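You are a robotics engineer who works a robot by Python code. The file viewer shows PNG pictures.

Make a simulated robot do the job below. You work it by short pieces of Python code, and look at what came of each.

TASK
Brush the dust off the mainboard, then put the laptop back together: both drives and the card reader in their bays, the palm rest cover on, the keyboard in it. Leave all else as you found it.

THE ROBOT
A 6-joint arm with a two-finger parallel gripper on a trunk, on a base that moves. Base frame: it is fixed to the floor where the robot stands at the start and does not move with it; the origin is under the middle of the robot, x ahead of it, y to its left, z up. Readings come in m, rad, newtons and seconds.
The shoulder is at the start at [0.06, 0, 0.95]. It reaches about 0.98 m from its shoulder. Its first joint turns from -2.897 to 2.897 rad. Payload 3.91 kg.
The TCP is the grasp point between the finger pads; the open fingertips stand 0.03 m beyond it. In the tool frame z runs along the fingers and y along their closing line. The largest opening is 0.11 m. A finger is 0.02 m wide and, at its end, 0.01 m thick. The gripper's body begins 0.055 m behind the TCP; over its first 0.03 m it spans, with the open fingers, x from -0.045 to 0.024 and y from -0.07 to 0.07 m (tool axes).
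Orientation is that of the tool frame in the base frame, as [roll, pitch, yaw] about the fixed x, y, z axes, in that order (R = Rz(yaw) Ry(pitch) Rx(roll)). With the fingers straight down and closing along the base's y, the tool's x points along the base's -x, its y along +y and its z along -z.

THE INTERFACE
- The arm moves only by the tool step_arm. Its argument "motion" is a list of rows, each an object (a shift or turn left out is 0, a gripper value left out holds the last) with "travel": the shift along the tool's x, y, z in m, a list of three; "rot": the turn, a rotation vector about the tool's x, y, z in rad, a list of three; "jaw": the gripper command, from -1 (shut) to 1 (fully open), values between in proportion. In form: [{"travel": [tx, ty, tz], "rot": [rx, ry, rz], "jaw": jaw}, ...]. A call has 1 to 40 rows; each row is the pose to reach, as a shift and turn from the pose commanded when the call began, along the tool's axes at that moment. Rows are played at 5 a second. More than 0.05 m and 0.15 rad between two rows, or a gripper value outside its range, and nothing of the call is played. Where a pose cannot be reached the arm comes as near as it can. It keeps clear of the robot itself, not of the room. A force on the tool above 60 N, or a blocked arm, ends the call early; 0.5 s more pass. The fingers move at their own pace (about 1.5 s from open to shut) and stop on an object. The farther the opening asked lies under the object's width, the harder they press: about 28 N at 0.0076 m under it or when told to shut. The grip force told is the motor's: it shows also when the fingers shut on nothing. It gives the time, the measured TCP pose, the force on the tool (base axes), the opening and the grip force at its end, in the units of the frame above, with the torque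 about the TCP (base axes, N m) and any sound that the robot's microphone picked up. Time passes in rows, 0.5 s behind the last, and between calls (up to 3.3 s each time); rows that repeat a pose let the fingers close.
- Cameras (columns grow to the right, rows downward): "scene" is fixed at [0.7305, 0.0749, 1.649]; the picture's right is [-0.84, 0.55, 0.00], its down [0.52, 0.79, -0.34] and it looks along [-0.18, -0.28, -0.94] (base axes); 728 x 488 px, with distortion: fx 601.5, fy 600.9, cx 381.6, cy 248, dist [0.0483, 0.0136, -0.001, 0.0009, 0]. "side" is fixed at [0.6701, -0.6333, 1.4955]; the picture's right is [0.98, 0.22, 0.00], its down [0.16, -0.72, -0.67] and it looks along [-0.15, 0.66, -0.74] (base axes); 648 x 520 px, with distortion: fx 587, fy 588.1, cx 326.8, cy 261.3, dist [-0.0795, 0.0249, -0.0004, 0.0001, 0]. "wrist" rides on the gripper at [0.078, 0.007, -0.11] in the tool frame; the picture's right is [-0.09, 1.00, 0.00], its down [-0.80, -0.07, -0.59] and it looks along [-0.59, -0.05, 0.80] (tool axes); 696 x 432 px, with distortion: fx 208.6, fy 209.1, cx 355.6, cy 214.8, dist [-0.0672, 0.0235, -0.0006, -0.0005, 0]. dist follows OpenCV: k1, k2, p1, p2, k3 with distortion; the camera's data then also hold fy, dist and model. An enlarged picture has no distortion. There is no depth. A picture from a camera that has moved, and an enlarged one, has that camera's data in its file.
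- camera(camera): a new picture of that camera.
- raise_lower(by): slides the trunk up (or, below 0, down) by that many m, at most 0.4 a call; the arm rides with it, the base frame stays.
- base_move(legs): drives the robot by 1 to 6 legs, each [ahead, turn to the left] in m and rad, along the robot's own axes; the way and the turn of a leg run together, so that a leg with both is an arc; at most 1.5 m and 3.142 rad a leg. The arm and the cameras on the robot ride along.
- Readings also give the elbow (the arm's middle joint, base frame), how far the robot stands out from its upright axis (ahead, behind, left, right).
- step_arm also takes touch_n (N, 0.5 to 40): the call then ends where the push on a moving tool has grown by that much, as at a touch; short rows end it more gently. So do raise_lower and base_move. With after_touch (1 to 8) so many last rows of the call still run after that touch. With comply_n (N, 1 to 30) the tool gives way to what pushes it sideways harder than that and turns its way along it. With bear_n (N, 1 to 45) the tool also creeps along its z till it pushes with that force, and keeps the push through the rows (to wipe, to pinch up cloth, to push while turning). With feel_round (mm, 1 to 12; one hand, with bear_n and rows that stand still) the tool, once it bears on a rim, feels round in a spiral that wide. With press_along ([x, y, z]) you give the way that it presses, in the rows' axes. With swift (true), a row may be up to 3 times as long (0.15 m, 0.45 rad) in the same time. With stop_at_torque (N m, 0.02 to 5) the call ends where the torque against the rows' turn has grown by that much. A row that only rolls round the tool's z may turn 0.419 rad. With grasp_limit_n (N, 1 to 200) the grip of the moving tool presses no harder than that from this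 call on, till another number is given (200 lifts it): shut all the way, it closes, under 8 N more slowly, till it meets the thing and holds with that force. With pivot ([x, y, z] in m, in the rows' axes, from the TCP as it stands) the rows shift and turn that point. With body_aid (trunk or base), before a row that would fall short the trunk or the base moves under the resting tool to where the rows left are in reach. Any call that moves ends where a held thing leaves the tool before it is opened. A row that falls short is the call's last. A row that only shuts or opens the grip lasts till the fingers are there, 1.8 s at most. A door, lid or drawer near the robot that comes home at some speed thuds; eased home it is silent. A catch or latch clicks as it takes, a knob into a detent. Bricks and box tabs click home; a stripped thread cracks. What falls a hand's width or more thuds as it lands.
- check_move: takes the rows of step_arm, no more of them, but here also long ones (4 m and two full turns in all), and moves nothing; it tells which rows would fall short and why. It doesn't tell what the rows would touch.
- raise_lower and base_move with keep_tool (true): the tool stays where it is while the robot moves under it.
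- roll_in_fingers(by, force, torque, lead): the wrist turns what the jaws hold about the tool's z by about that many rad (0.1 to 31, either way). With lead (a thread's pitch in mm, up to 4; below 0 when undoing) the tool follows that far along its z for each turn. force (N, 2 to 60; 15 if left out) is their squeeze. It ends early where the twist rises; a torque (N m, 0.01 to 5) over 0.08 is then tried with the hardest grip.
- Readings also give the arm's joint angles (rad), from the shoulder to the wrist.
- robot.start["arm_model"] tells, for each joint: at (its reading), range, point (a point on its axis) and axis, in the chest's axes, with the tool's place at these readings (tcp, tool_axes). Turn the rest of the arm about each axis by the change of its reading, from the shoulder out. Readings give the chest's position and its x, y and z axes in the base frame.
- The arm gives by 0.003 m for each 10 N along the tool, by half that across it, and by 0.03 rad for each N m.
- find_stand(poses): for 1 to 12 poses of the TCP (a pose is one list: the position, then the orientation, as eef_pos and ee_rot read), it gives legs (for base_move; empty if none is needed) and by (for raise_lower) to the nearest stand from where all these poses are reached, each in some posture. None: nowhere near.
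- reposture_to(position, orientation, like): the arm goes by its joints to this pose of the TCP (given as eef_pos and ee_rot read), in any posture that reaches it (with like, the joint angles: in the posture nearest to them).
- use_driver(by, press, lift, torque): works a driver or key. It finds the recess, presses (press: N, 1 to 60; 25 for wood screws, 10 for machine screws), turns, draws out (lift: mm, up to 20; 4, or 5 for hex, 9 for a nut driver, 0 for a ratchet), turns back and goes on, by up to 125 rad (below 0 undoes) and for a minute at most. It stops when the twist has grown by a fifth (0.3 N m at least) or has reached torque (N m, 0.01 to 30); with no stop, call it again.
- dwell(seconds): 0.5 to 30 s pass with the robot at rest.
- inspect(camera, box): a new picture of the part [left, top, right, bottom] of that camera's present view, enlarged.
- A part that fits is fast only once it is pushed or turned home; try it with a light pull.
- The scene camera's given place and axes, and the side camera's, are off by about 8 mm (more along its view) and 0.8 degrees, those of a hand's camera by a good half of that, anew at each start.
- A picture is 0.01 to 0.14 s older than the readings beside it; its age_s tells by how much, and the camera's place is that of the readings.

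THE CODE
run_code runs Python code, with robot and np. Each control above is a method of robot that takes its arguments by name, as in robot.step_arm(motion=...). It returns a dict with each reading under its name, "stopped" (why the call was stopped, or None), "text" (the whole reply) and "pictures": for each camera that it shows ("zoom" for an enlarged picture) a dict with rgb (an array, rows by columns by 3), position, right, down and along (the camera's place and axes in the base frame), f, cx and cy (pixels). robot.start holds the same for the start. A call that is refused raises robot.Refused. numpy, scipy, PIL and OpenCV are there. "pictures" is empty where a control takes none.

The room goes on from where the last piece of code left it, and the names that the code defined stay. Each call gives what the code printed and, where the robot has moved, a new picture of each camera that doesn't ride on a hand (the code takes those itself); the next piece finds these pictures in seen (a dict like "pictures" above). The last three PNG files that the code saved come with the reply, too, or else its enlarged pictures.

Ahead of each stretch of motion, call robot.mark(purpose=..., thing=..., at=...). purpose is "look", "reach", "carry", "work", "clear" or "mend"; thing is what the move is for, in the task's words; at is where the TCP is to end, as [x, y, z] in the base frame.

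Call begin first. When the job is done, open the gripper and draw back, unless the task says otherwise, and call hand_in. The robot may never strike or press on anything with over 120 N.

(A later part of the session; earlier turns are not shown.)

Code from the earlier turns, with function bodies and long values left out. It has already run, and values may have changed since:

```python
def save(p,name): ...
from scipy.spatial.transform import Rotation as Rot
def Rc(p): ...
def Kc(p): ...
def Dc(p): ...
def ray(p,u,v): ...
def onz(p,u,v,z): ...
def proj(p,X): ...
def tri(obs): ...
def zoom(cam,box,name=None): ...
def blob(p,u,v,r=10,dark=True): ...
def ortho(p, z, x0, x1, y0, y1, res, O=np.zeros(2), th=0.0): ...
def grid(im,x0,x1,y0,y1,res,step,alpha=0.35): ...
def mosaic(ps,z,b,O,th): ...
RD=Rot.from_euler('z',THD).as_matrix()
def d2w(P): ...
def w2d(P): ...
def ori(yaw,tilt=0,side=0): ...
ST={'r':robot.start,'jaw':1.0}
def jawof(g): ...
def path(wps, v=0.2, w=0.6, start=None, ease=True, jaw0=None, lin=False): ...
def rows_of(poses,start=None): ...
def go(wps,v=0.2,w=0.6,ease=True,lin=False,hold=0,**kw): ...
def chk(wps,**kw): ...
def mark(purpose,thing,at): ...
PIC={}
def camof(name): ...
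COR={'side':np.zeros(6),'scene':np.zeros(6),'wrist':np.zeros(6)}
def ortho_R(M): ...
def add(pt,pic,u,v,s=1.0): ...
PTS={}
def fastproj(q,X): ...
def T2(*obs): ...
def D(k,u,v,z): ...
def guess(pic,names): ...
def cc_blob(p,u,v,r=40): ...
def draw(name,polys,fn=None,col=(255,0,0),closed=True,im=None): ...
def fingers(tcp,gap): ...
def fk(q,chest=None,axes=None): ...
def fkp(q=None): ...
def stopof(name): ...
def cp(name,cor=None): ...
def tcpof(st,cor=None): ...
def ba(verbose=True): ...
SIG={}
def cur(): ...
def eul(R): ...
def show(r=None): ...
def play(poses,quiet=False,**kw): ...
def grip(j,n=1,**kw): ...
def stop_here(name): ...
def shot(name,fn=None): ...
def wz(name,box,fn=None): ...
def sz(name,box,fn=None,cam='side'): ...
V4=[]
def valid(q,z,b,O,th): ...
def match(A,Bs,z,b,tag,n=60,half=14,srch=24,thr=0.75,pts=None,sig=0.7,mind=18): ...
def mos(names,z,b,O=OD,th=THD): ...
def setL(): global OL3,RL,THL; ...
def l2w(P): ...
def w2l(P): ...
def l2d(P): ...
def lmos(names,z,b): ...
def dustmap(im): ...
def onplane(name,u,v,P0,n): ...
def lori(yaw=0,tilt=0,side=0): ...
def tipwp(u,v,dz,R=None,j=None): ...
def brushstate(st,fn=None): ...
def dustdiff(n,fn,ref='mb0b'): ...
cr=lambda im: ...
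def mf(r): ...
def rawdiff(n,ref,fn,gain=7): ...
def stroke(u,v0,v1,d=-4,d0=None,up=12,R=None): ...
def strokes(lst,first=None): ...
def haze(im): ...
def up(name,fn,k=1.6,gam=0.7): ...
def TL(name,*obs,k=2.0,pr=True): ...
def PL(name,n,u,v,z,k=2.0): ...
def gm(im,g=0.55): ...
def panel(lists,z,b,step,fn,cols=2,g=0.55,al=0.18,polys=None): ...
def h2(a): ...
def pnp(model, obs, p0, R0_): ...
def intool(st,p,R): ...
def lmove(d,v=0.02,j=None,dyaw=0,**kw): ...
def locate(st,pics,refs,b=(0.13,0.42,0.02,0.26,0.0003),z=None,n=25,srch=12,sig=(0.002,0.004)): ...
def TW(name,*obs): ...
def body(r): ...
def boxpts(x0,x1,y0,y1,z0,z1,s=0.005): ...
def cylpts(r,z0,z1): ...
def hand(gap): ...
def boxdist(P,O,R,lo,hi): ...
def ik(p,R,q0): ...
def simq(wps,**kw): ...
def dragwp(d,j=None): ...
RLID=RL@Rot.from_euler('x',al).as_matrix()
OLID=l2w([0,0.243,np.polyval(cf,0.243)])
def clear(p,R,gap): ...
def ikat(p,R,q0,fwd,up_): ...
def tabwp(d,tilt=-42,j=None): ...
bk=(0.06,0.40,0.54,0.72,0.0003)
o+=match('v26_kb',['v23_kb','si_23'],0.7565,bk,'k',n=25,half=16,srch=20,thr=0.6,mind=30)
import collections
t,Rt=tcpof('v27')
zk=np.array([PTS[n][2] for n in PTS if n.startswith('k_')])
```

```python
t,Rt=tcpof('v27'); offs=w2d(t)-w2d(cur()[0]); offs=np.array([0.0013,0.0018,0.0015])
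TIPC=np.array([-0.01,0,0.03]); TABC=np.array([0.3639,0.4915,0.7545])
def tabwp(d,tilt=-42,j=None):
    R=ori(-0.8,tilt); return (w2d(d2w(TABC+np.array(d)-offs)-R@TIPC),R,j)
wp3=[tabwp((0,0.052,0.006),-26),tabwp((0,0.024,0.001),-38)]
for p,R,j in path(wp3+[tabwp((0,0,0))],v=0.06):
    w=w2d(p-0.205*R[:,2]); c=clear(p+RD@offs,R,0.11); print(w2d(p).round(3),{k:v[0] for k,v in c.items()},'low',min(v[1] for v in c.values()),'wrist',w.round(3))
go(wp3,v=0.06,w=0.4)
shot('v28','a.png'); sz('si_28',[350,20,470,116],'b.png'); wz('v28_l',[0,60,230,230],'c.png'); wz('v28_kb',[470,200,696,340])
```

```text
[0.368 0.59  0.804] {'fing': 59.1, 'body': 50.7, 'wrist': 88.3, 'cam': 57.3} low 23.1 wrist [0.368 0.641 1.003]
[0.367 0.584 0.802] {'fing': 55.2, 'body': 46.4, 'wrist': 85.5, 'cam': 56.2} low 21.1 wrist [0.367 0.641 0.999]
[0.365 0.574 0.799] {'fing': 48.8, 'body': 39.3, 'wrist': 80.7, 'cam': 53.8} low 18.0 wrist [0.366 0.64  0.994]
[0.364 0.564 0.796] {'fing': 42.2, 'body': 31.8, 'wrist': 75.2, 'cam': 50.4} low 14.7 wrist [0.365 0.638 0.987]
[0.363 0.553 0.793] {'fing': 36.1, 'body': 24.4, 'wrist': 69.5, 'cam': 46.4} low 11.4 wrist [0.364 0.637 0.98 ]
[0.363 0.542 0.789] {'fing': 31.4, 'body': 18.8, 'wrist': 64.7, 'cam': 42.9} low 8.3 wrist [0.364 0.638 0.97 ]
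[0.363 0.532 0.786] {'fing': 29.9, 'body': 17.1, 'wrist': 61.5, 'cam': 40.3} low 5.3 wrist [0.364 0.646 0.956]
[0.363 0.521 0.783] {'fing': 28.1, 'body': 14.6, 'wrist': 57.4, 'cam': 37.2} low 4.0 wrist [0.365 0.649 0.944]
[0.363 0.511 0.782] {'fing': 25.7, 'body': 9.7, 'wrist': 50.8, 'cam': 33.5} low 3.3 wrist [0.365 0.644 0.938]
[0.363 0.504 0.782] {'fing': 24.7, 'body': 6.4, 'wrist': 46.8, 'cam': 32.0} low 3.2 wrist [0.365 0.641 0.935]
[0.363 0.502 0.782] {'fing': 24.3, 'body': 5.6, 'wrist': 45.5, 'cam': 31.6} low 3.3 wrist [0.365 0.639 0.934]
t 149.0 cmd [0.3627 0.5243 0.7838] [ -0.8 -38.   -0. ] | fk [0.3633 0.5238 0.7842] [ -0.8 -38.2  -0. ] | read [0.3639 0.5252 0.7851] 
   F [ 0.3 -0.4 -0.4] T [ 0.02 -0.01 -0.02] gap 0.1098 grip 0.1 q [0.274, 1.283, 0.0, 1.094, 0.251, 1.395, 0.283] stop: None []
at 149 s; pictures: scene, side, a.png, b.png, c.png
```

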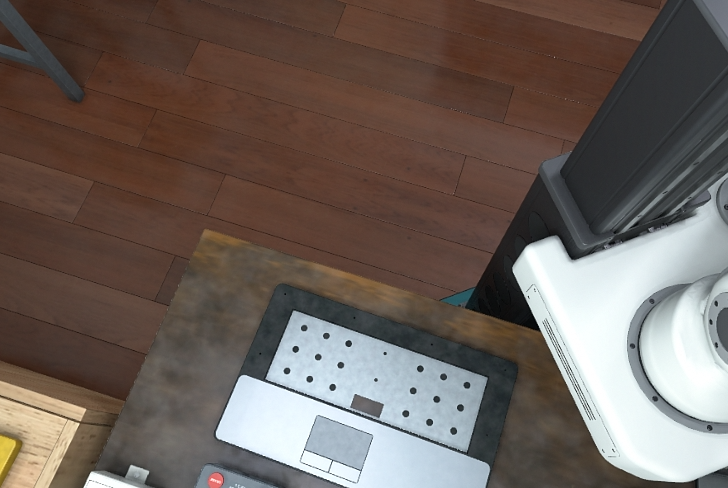

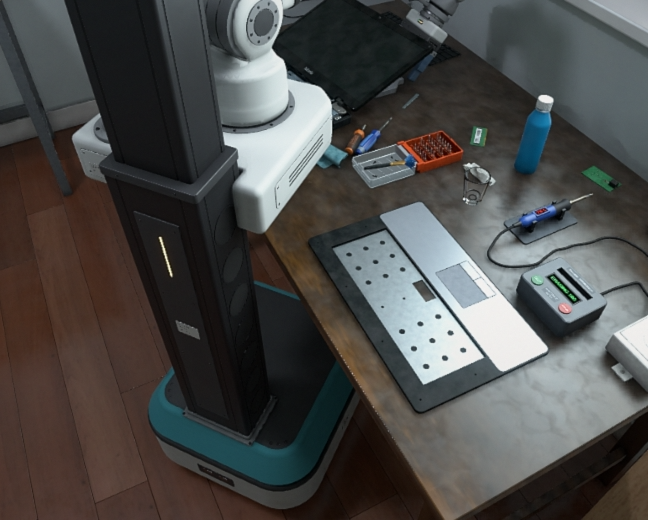

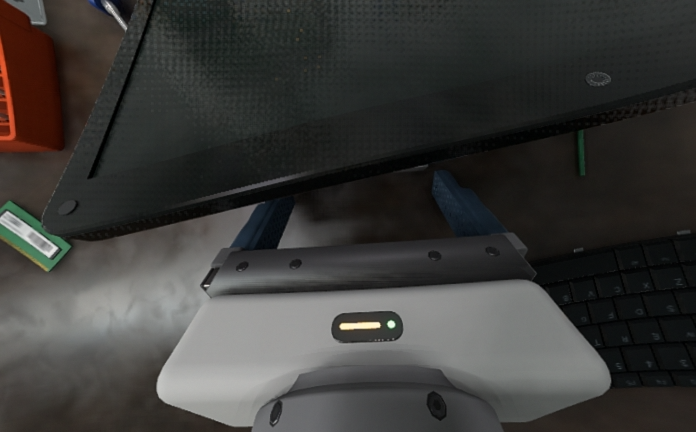

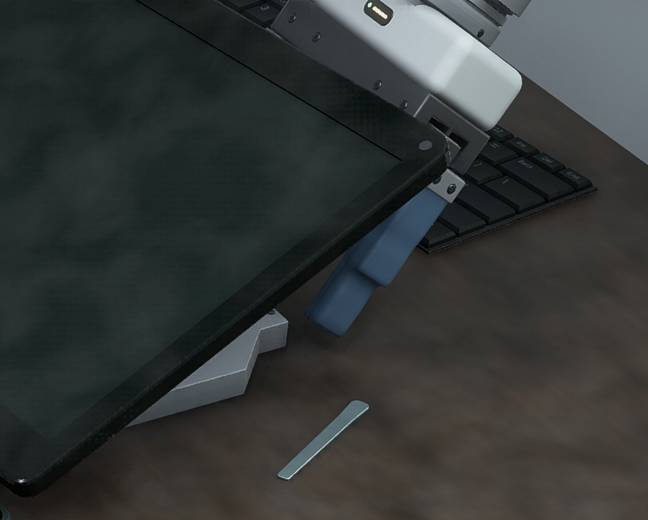

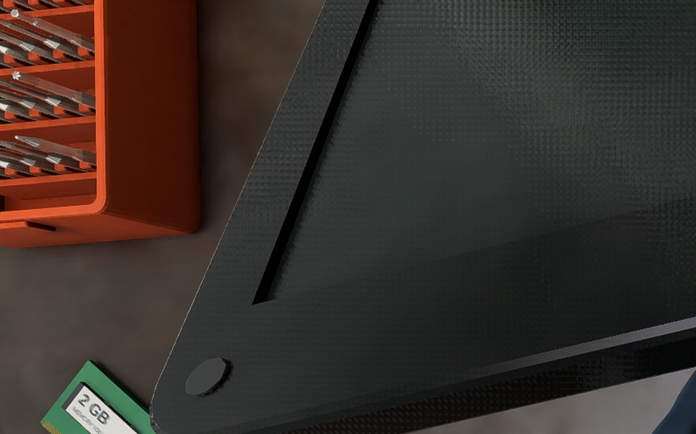

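```python
wz('v28_o',[370,135,486,207]); up('v28_o','a.png',1.6,0.5)
add('bumpR','v28_l',206,377,1)
o=match('v28_kb',['v27_kb'],0.7557,bk,'k',n=30,half=16,srch=16,thr=0.6,mind=30); print(len(o))
SIG['@v28']=(0.003,0.004); ba(False); print((COR['@v28'][:3]@RD*1000).round(1),np.degrees(COR['@v28'][3:]).round(2))
t,Rt=tcpof('v28'); print(w2d(t),eul(Rt),w2d(t)-w2d(cur()[0]))
for n,X in [('RL',d2w([0.3115,0.4957,0.7512])),('T',PTS['oddT'])]: print(n,Rt.T@(X-t),(fastproj(cp('v28_o'),X[None])[0]*1.6))
draw('si_28',fingers(tcpof('v28'),0.11),'b.png');
```

```text
19
[1.3 1.  0.9] [-0.02  0.03 -0.01]
[0.3646 0.5247 0.7851] [ -0.8007 -38.1959  -0.0402] [0.0018 0.0005 0.0013]
RL [0.0024 0.0527 0.0451] [505.059  351.1068]
T [ 0.0098 -0.0521  0.0357] [-689.7434  414.7378]
at 149 s; pictures: a.png, b.png
```

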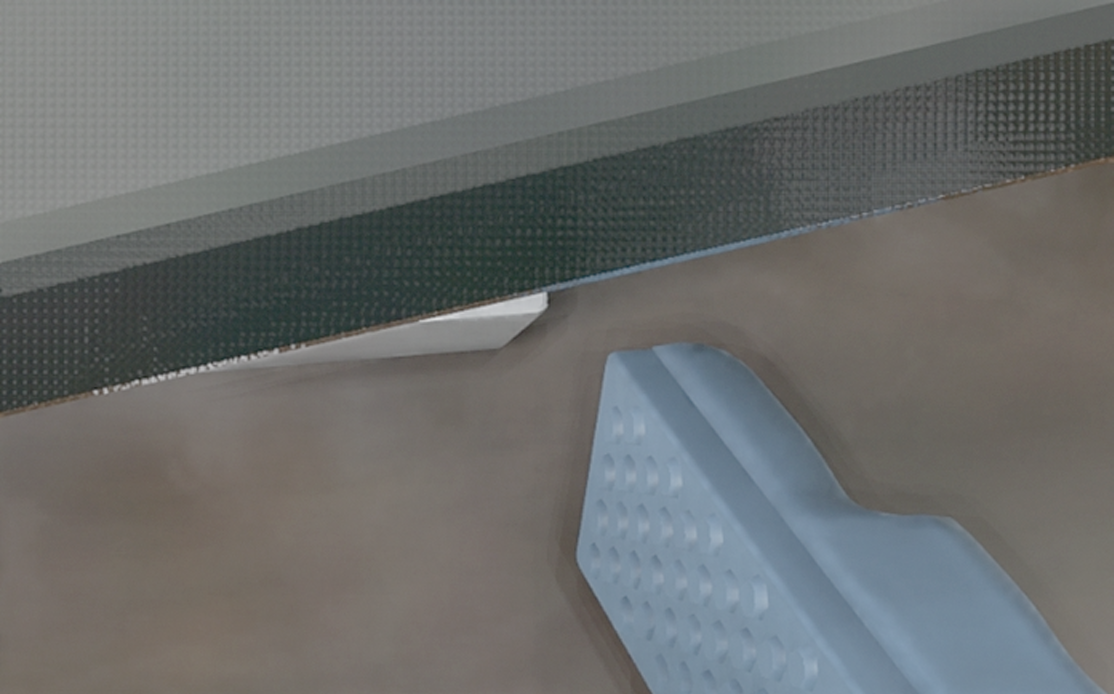

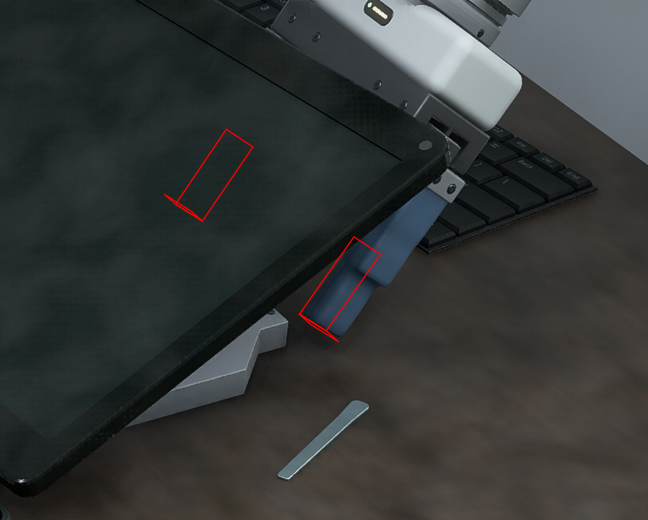

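```python
offs=np.array([0.0016,0.0010,0.0013])
w=[tabwp((0,0.011,0),-42),tabwp((0,0,0),-43.5)]
print(clear(d2w(w[-1][0]+offs),w[-1][1],0.11))
r=go(w,v=0.02,w=0.15,touch_n=3)
sz('si_29',[350,20,470,116],'a.png')
if not r['stopped']:
    grip(-1); shot('v29','c.png'); sz('si_29b',[350,20,470,116],'b.png')
```

```text
{'fing': (26.0, 3.3), 'body': (8.0, 39.5), 'wrist': (47.3, 87.3), 'cam': (31.5, 145.7)}
t 150.9 cmd [0.3625 0.5039 0.7818] [ -0.8 -43.5   0. ] | fk [0.3633 0.504  0.7825] [ -0.8 -43.2  -0. ] | read [0.3632 0.5037 0.7828] 
   F [ 0.6  0.1 -0.5] T [-0.03 -0.03  0.04] gap 0.1098 grip 0.0 q [0.271, 1.299, 0.0, 1.105, 0.279, 1.454, 0.274] stop: None []
t 151.8 cmd [0.3625 0.5039 0.7818] [ -0.8 -43.5   0. ] | fk [0.3637 0.5033 0.7822] [ -0.8 -43.4  -0.1] | read [0.3632 0.5035 0.7826] 
   F [-1.  -0.2  0.6] T [-0.    0.03 -0.02] gap 0.1048 grip 27.9 q [0.271, 1.299, 0.0, 1.107, 0.279, 1.454, 0.274] stop: None ['mean force: [-0.46, -0.04, 0.72]']
at 152 s; pictures: scene, side, a.png, c.png, b.png
```

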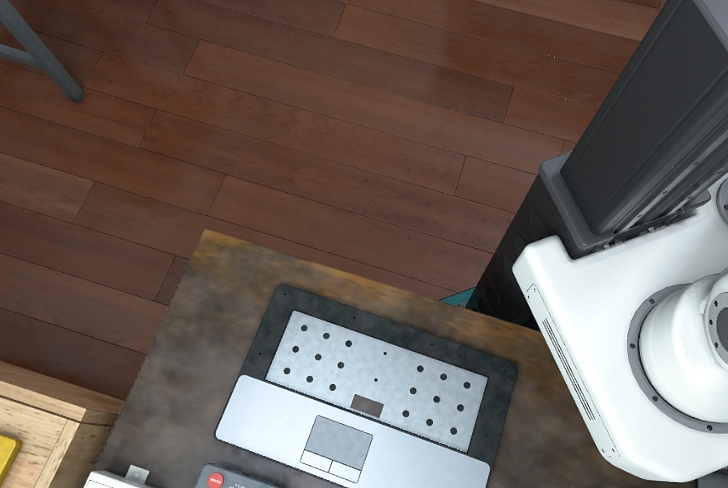

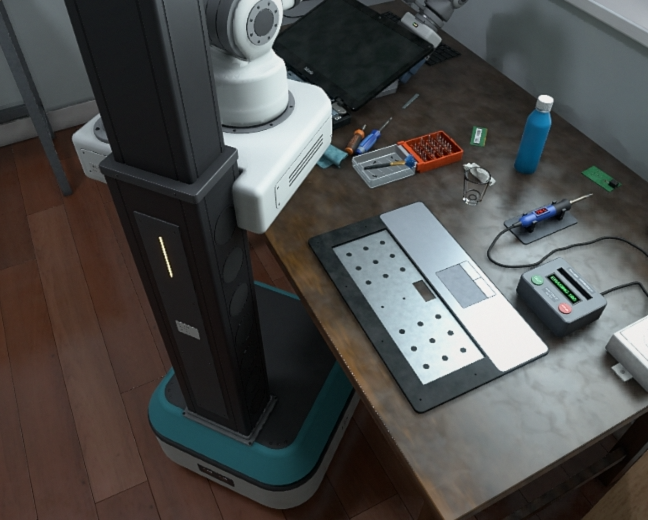

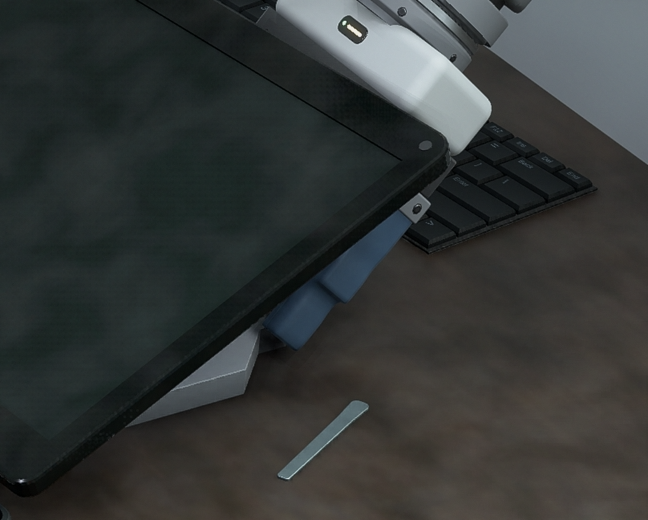

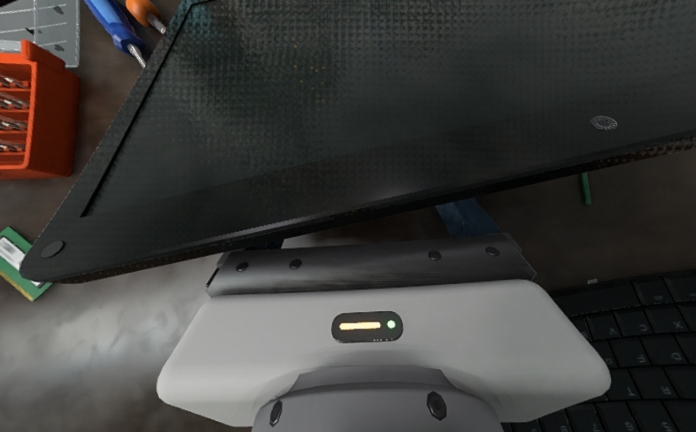

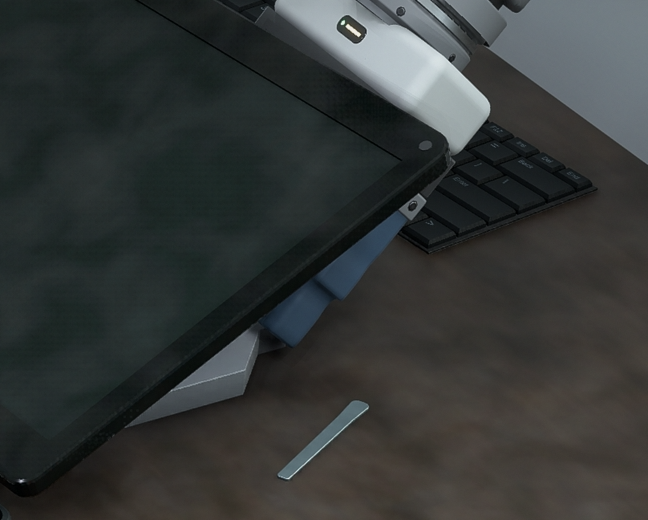

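```python
p,R=cur(); pd=w2d(p); GO=pd.copy(); RGO=R.copy()
# drive frame: origin at the middle of the rear edge's top, x to the right, y to the rear
ODW=(d2w([0.3639,0.495,0.7637]),RD@Rot.from_euler('z',-0.8,degrees=True).as_matrix())
tt=d2w(pd+offs); OT=(R.T@(ODW[0]-tt),R.T@ODW[1])
mark('carry','optical drive',(0.55,0.53,0.81))
go([(pd+[0.004,0.012,0.009],R,None),(pd+[0.02,0.02,0.016],R,None)],v=0.025,hold=3)
print(mf(ST['r'])); sz('si_30',[350,20,470,116]); stop_here('v30')
OSH=np.array([(-0.0525,0),(0.0524,0),(0.0524,-0.0147),(0.0775,-0.0383),(0.0775,-0.127),(-0.0525,-0.127)])
def oddpoly(p,R):
    return [[p+R@np.array([x,y,z]) for x,y in OSH] for z in(0,-0.0125)]
def held(T,off=None):
    p,R=cur(); p=p+RD@(offs if off is None else off); return p+R@T[0],R@T[1]
draw('si_30',oddpoly(*held(OT)),'a.png');
```

```text
t 154.5 cmd [0.3825 0.5239 0.7978] [ -0.8 -43.5   0. ] | fk [0.3833 0.5245 0.7988] [ -1.  -43.3  -0.2] | read [0.3826 0.5253 0.7988] 
   F [ 0.4  0.7 -2. ] T [ 0.16  0.02 -0.01] gap 0.1048 grip 27.8 q [0.309, 1.293, 0.0, 1.061, 0.251, 1.51, 0.264] stop: None ['mean force: [0.04, 0.14, -1.69]']
[-0.0651  0.1302 -1.69  ]
at 155 s; pictures: scene, side, a.png
```

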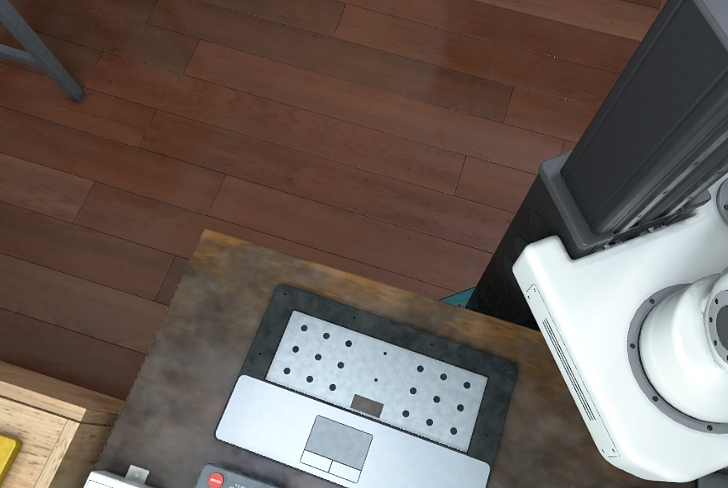

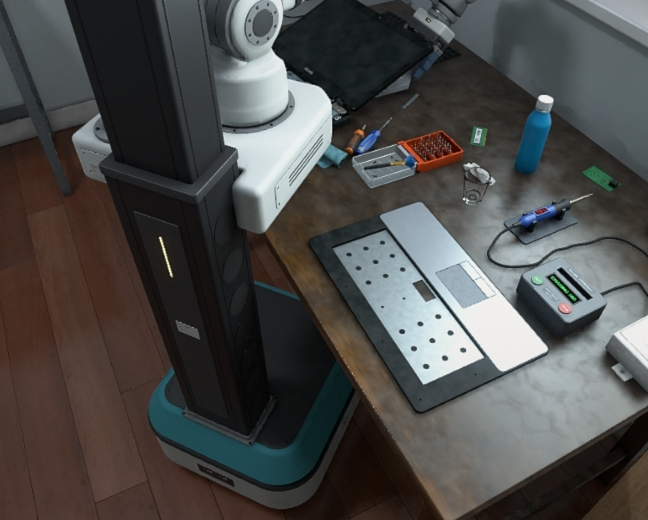

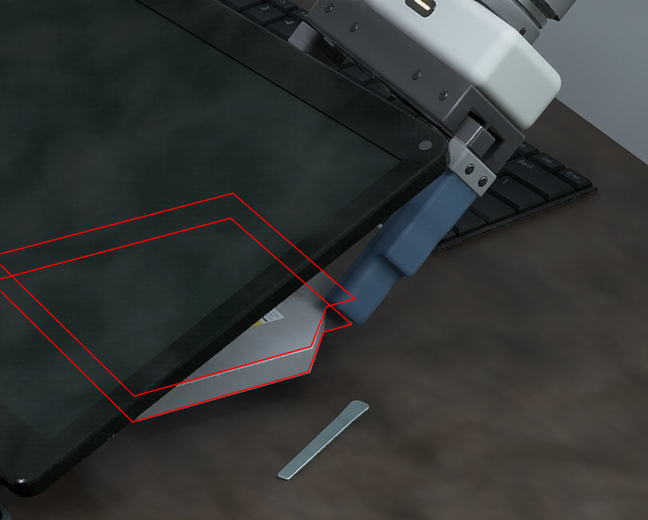

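```python
def oddclear(p,R):
    o,Ro_=p+R@OT[0],R@OT[1]; P=boxpts(-0.0525,0.0775,-0.131,0,-0.0127,0)@Ro_.T+o
    return round(1000*boxdist(P,OLID,RLID,(0.002,0,-0.0095),(0.383,0.240,0.0005)).min(),1),round(1000*P[:,2].min())
wp=[((0.47,0.53,0.803),RGO,None),((0.565,0.525,0.815),RGO,None),((0.585,0.50,0.865),RGO,None)]
for p,R,j in path(wp,v=0.08):
    c=clear(p,R,0.105); print(w2d(p).round(3),{k:v[0] for k,v in c.items()},oddclear(p,R),w2d(p-0.205*R[:,2]).round(3))
go(wp,v=0.08)
shot('v31','a.png'); wz('v31_o',[215,40,475,245]); up('v31_o','b.png',2,0.7); sz('si_31',[390,10,520,114],'c.png')
```

```text
[0.386 0.524 0.798] {'fing': 22.6, 'body': 10.9, 'wrist': 69.2, 'cam': 51.2} (np.float64(22.0), 766) [0.388 0.665 0.947]
[0.395 0.525 0.798] {'fing': 22.3, 'body': 10.7, 'wrist': 69.2, 'cam': 51.4} (np.float64(21.7), 766) [0.397 0.666 0.947]
[0.41  0.527 0.799] {'fing': 22.4, 'body': 11.6, 'wrist': 69.2, 'cam': 51.8} (np.float64(20.9), 767) [0.412 0.668 0.948]
[0.425 0.528 0.8  ] {'fing': 23.8, 'body': 12.9, 'wrist': 69.1, 'cam': 52.2} (np.float64(20.3), 768) [0.427 0.669 0.948]
[0.441 0.529 0.801] {'fing': 31.8, 'body': 14.0, 'wrist': 68.9, 'cam': 52.6} (np.float64(19.7), 769) [0.443 0.67  0.95 ]
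[0.457 0.53  0.802] {'fing': 30.2, 'body': 14.9, 'wrist': 69.8, 'cam': 53.4} (np.float64(18.9), 770) [0.459 0.671 0.951]
[0.472 0.53  0.803] {'fing': 27.9, 'body': 15.4, 'wrist': 70.9, 'cam': 54.6} (np.float64(17.8), 771) [0.474 0.671 0.952]
[0.489 0.53  0.804] {'fing': 25.2, 'body': 15.9, 'wrist': 71.9, 'cam': 55.8} (np.float64(16.8), 772) [0.491 0.671 0.953]
[0.507 0.529 0.806] {'fing': 22.1, 'body': 15.9, 'wrist': 73.3, 'cam': 57.9} (np.float64(15.4), 774) [0.509 0.67  0.954]
[0.525 0.529 0.807] {'fing': 19.0, 'body': 16.0, 'wrist': 76.7, 'cam': 64.7} (np.float64(13.8), 775) [0.527 0.67  0.956]
[0.542 0.528 0.809] {'fing': 17.1, 'body': 16.0, 'wrist': 82.2, 'cam': 74.8} (np.float64(11.6), 777) [0.544 0.669 0.958]
[0.556 0.526 0.812] {'fing': 21.3, 'body': 21.0, 'wrist': 88.8, 'cam': 85.3} (np.float64(12.1), 780) [0.558 0.667 0.961]
[0.565 0.525 0.815] {'fing': 27.9, 'body': 28.2, 'wrist': 94.3, 'cam': 94.2} (np.float64(18.7), 783) [0.567 0.666 0.964]
[0.573 0.521 0.823] {'fing': 32.3, 'body': 35.1, 'wrist': 99.8, 'cam': 104.0} (np.float64(25.0), 791) [0.575 0.662 0.971]
[0.579 0.515 0.836] {'fing': 34.1, 'body': 43.1, 'wrist': 106.2, 'cam': 117.0} (np.float64(30.2), 804) [0.581 0.656 0.984]
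[0.583 0.507 0.851] {'fing': 36.9, 'body': 50.0, 'wrist': 113.4, 'cam': 131.1} (np.float64(36.4), 819) [0.585 0.648 1.   ]
[0.585 0.502 0.862] {'fing': 39.1, 'body': 53.6, 'wrist': 118.1, 'cam': 140.2} (np.float64(41.8), 829) [0.587 0.643 1.01 ]
[0.585 0.5   0.865] {'fing': 39.7, 'body': 54.7, 'wrist': 119.7, 'cam': 143.2} (np.float64(43.5), 833) [0.587 0.641 1.014]
t 158.6 cmd [0.585 0.5   0.865] [ -0.8 -43.5   0. ] | fk [0.5837 0.5008 0.8655] [ -1.  -43.4  -0.2] | read [0.5839 0.5014 0.8657] 
   F [-0.2  0.3 -2.2] T [0.11 0.04 0.  ] gap 0.1048 grip 27.9 q [0.604, 1.026, 0.0, 1.457, 0.054, 1.414, 0.051] stop: None []
at 159 s; pictures: scene, side, a.png, b.png, c.png
```

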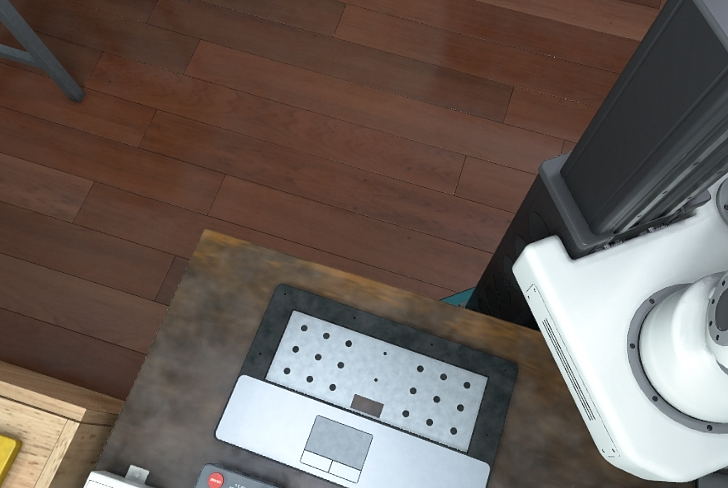

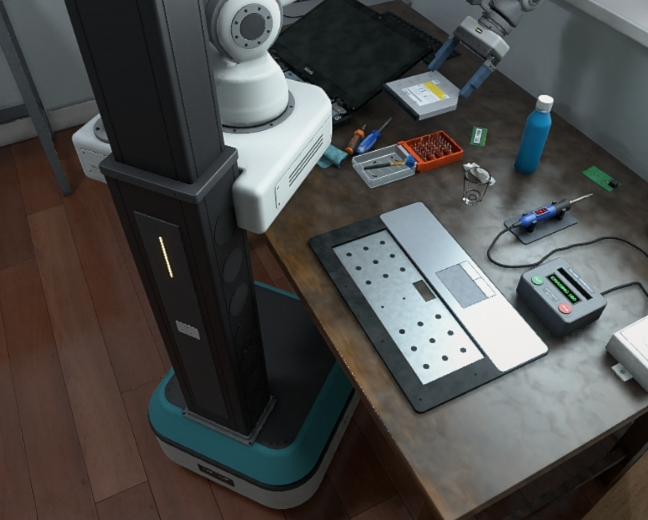

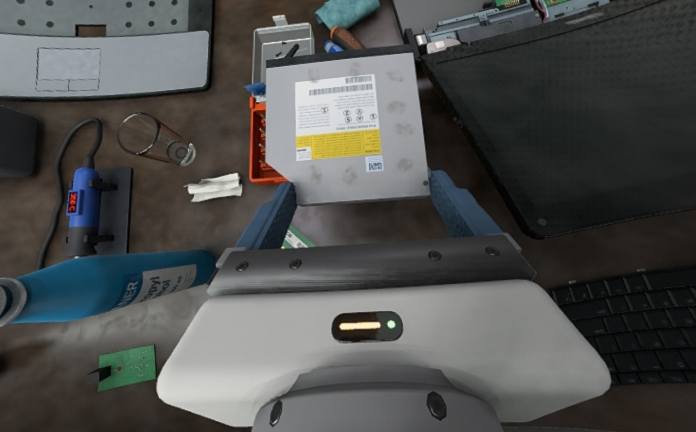

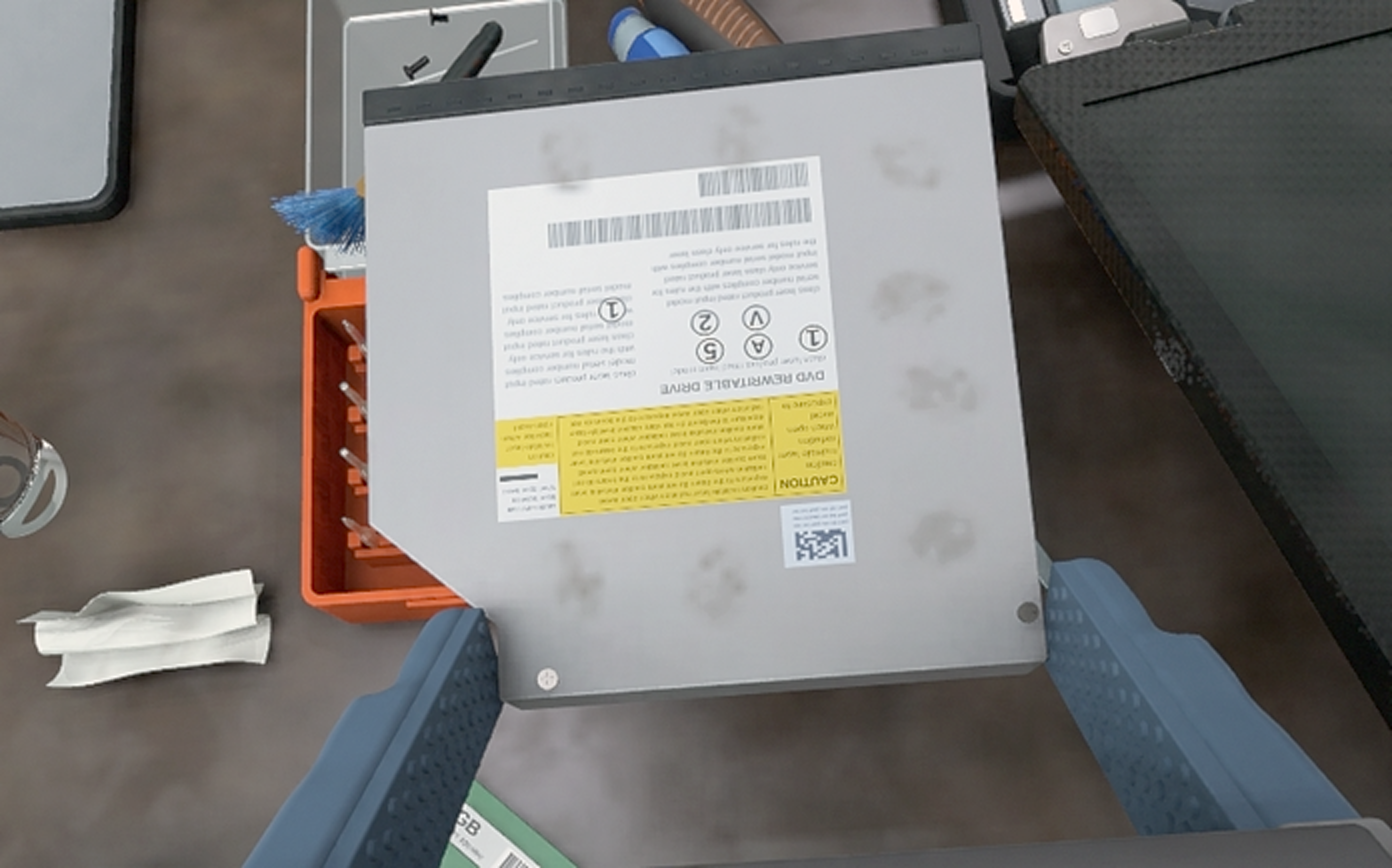

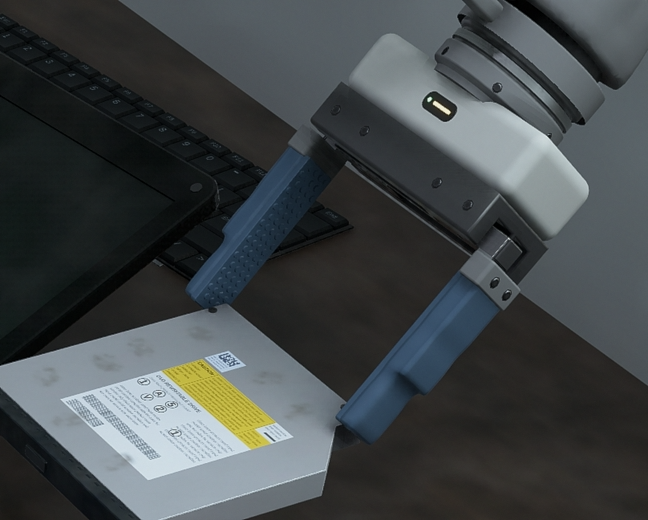

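```python
sz('si_31b',[372,55,480,141]); up('si_31b','a.png',2,0.6); wz('v31_pr',[0,0,220,115]); wz('v31_kb',[520,260,696,400]); wz('v31_l',[500,150,696,270])
o=match('v31_kb',['v27_kb','v26_kb'],0.7557,bk,'k',n=30,half=16,srch=16,thr=0.6,mind=30); print(len(o))
SIG['@v31']=(0.003,0.004); ba(False); print((COR['@v31'][:3]@RD*1000).round(1),np.degrees(COR['@v31'][3:]).round(2))
bo=(0.235,0.40,0.045,0.205,0.00024)
LO4=[['v4']+V4,['v12_odd'],['v22_mb2'],['v23_lap']]
panel(LO4,0.7545,bo,0.01,'b.png'); panel(LO4,0.7665,bo,0.01,'c.png')
```

```text
35
[1.1 0.4 0.8] [ 0.07 -0.03  0.01]
at 159 s; pictures: a.png, b.png, c.png
```

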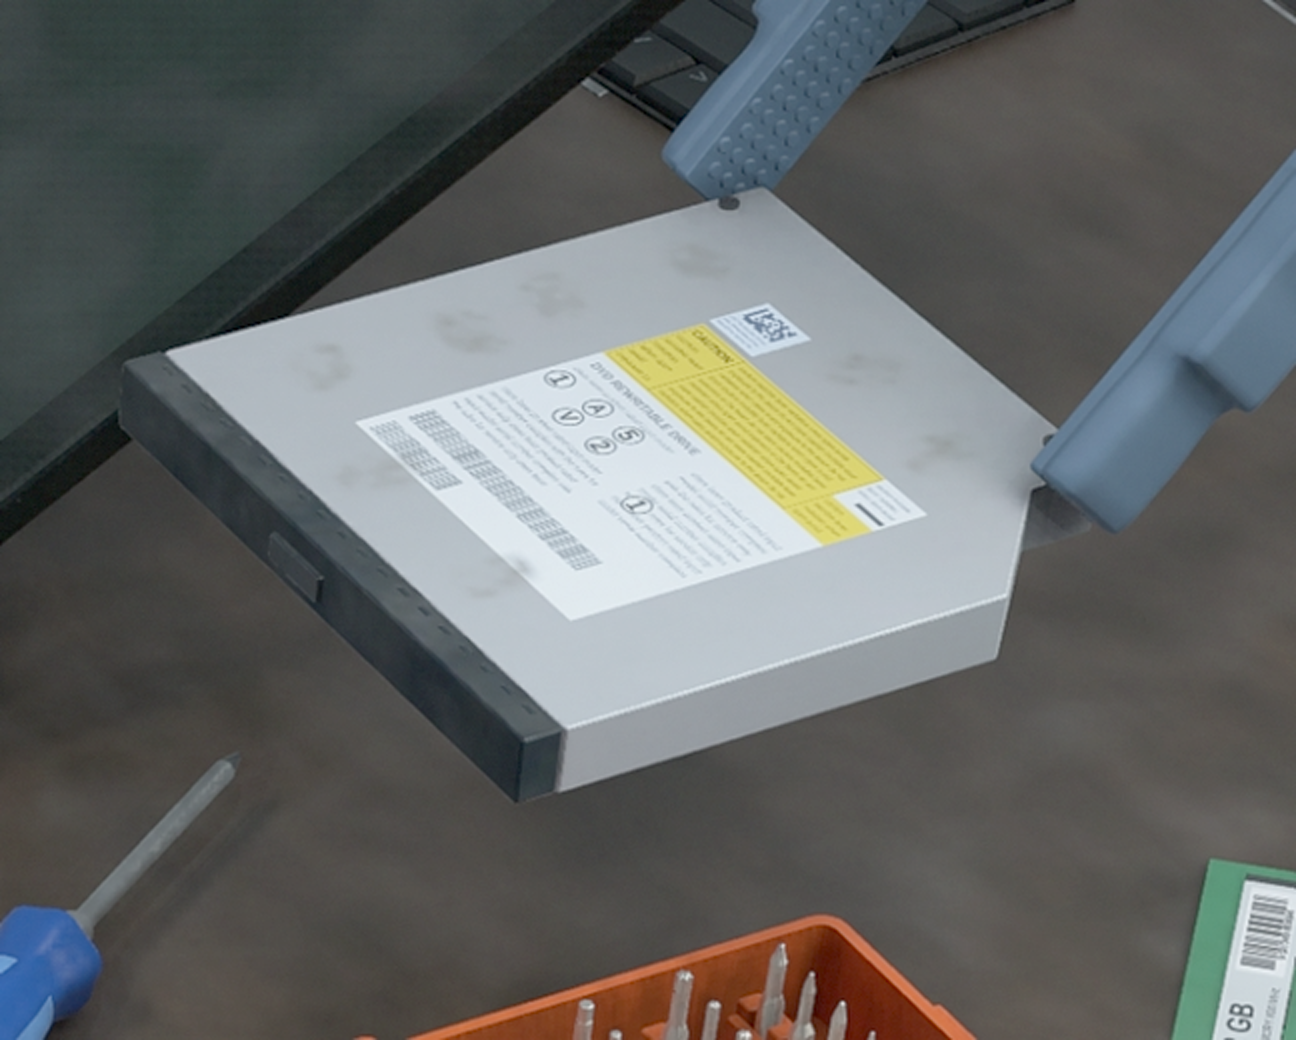

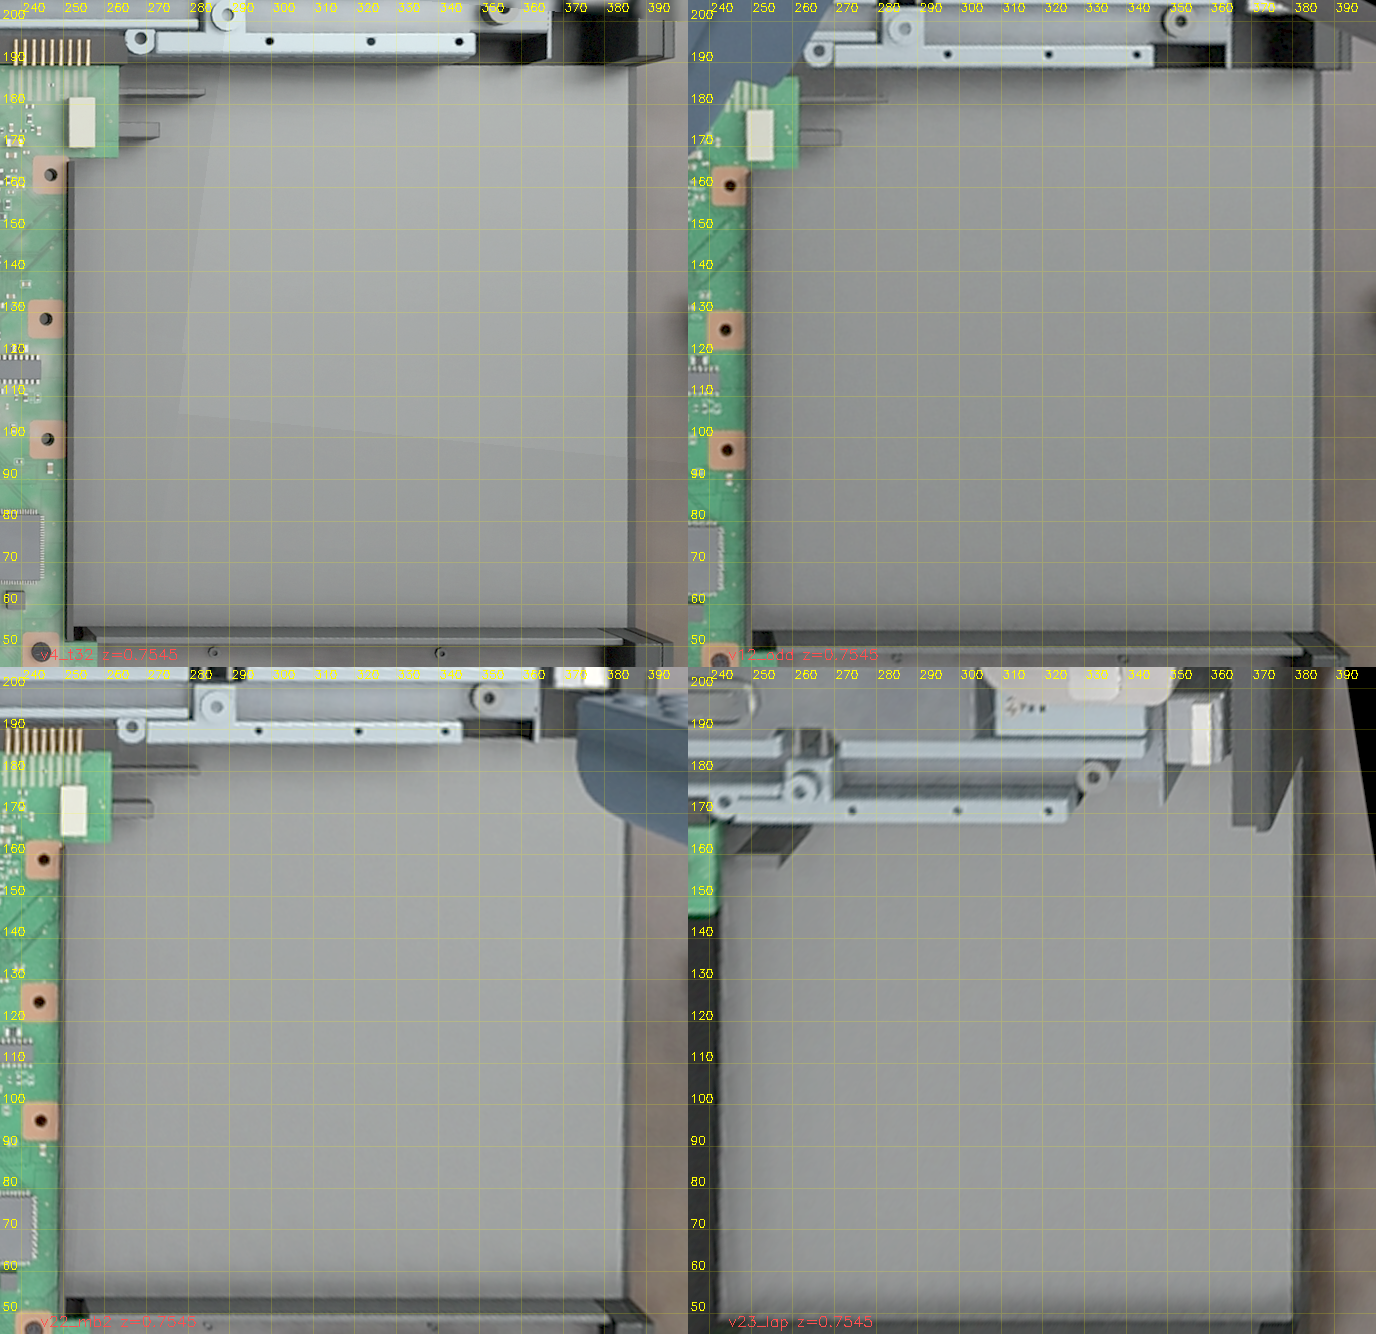

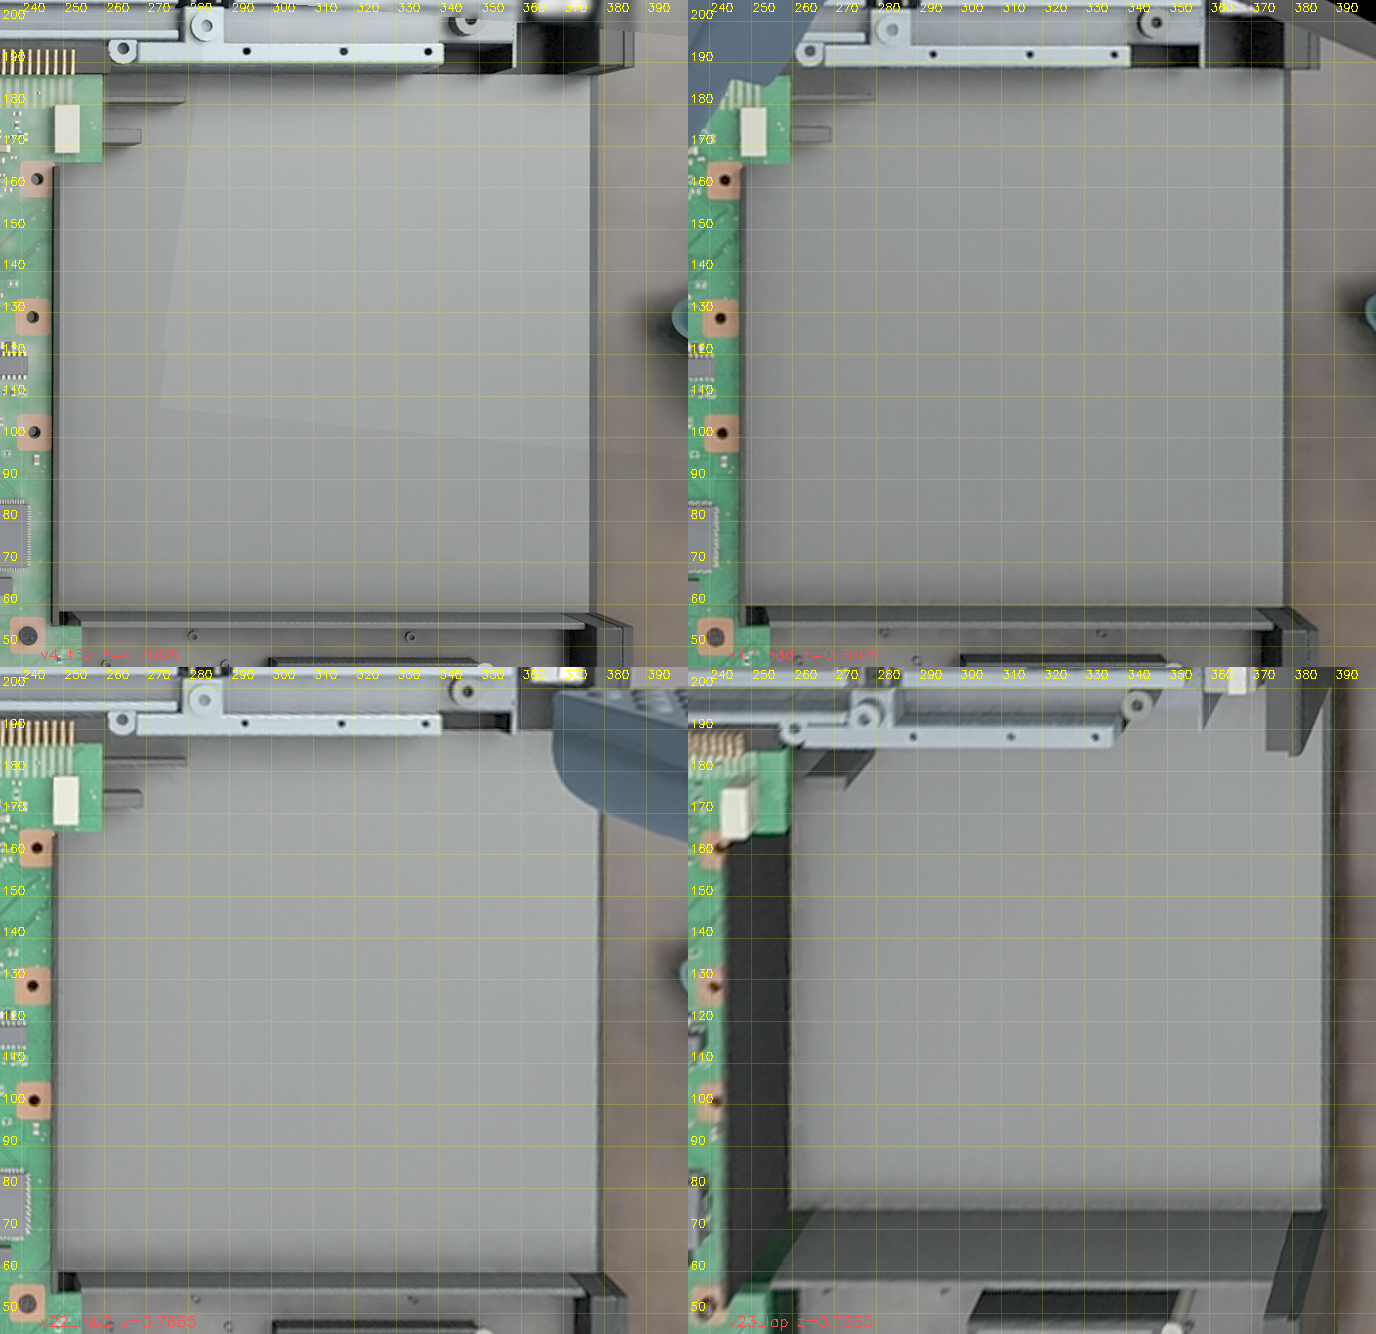

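```python
OP={}
for n,a,b in [('lab1',(488,190),(571,620)),('lab2',(820,156),(357,422)),('lab3',(499,522),(928,516)),('lab4',(844,493),(703,322)),('scr',(1028,612),(729,203)),('bzL',(979,22),(122,364)),('bzR',(363,90),(522,738)),('N',(370,524),(1006,596)),('RL',(1046,660),(766,187)),('jR',(364,126),(567,728)),('jL',(982,60),(166,350))]:
    OP[n]=TL(n,('v31_o',*a),('si_31b',*b))
P=np.array([OP[n] for n in('lab1','lab2','lab3','lab4','scr','N','RL','jR','jL')]); c_=P.mean(0); nz=np.linalg.svd(P-c_)[2][2]; nz*=np.sign(nz[2])
ey=(OP['RL']-OP['jL'])+(OP['N']-OP['jR']); ey-=nz*(ey@nz); ey/=np.linalg.norm(ey); ex=np.cross(ey,nz); Ro_=np.array([ex,ey,nz]).T
o_=OP['RL']-nz*((OP['RL']-c_)@nz)+ex*0.0525
OM={n:Ro_.T@(OP[n]-o_) for n in OP}
for n in OM: print(n,(OM[n]*1000).round(1))
OT=intool('v31',o_,Ro_); print(OT[0],Rot.from_matrix(RD.T@Ro_).as_euler('ZXY',degrees=True))
body(robot.base_move(legs=[[-0.12,0.0]],keep_tool=True))
```

```text
lab1       L [523.7 298.6 847. ] D [634.7 383.2 847. ] err [0.2 0.2]
lab2       L [455.6 309.3 846.9] D [565.8 384.5 846.9] err [0.3 0.3]
lab3       L [534.6 369.6 846.7] D [635.8 455.1 846.7] err [0.3 0.3]
lab4       L [466.9 379.9 847.2] D [567.2 456.  847.2] err [0.1 0.1]
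scr        L [439.1 411.  847.3] D [535.4 483.  847.3] err [0.2 0.2]
bzL        L [417.2 288.1 846.6] D [530.6 358.3 846.6] err [0.1 0.1]
bzR        L [545.6 268.7 847.2] D [660.5 356.7 847.2] err [0.1 0.1]
N          L [560.3 363.6 846.5] D [662.  452.7 846.5] err [0.2 0.2]
RL         L [438.2 420.7 846.9] D [533.2 492.5 846.9] err [0.3 0.3]
jR         L [547.  277.  846.9] D [660.8 365.1 846.9] err [0.3 0.3]
jL         L [418.7 296.9 846.9] D [530.9 367.1 846.9] err [0. 0.]
lab1 [  50.7 -107.6    0.2]
lab2 [ -18.2 -107.5   -0.1]
lab3 [ 50.7 -35.7  -0.1]
lab4 [-17.9 -35.9   0.2]
scr [-50.2  -9.4   0.2]
bzL [ -52.9 -134.2   -0.5]
bzR [  77.  -133.7    0.5]
N [ 76.9 -37.7  -0.2]
RL [-52.5   0.   -0.1]
jR [  77.1 -125.3    0.1]
jL [ -52.7 -125.3   -0.2]
[-0.0064 -0.001   0.0206] [-0.9289 -0.0078  0.1548]
t 161.6 cmd [0.5805 0.5041 0.8665] [ -0.9 -43.2  -0.2] | fk [0.5805 0.5041 0.8665] [ -0.9 -43.2  -0.2] | read [0.58   0.5037 0.8656] 
   F [ 0.1  1.4 -1.5] T [0.13 0.01 0.  ] gap 0.1048 grip 28.0 q [0.506, 1.271, 0.0, 0.895, 0.12, 1.721, 0.148] stop: None []
   base D [ 0.735 -0.117] heading 38.3 chest [0.3212, -0.0046, 1.1103] [-0.535, 0.075]
at 162 s; pictures: scene, side
```

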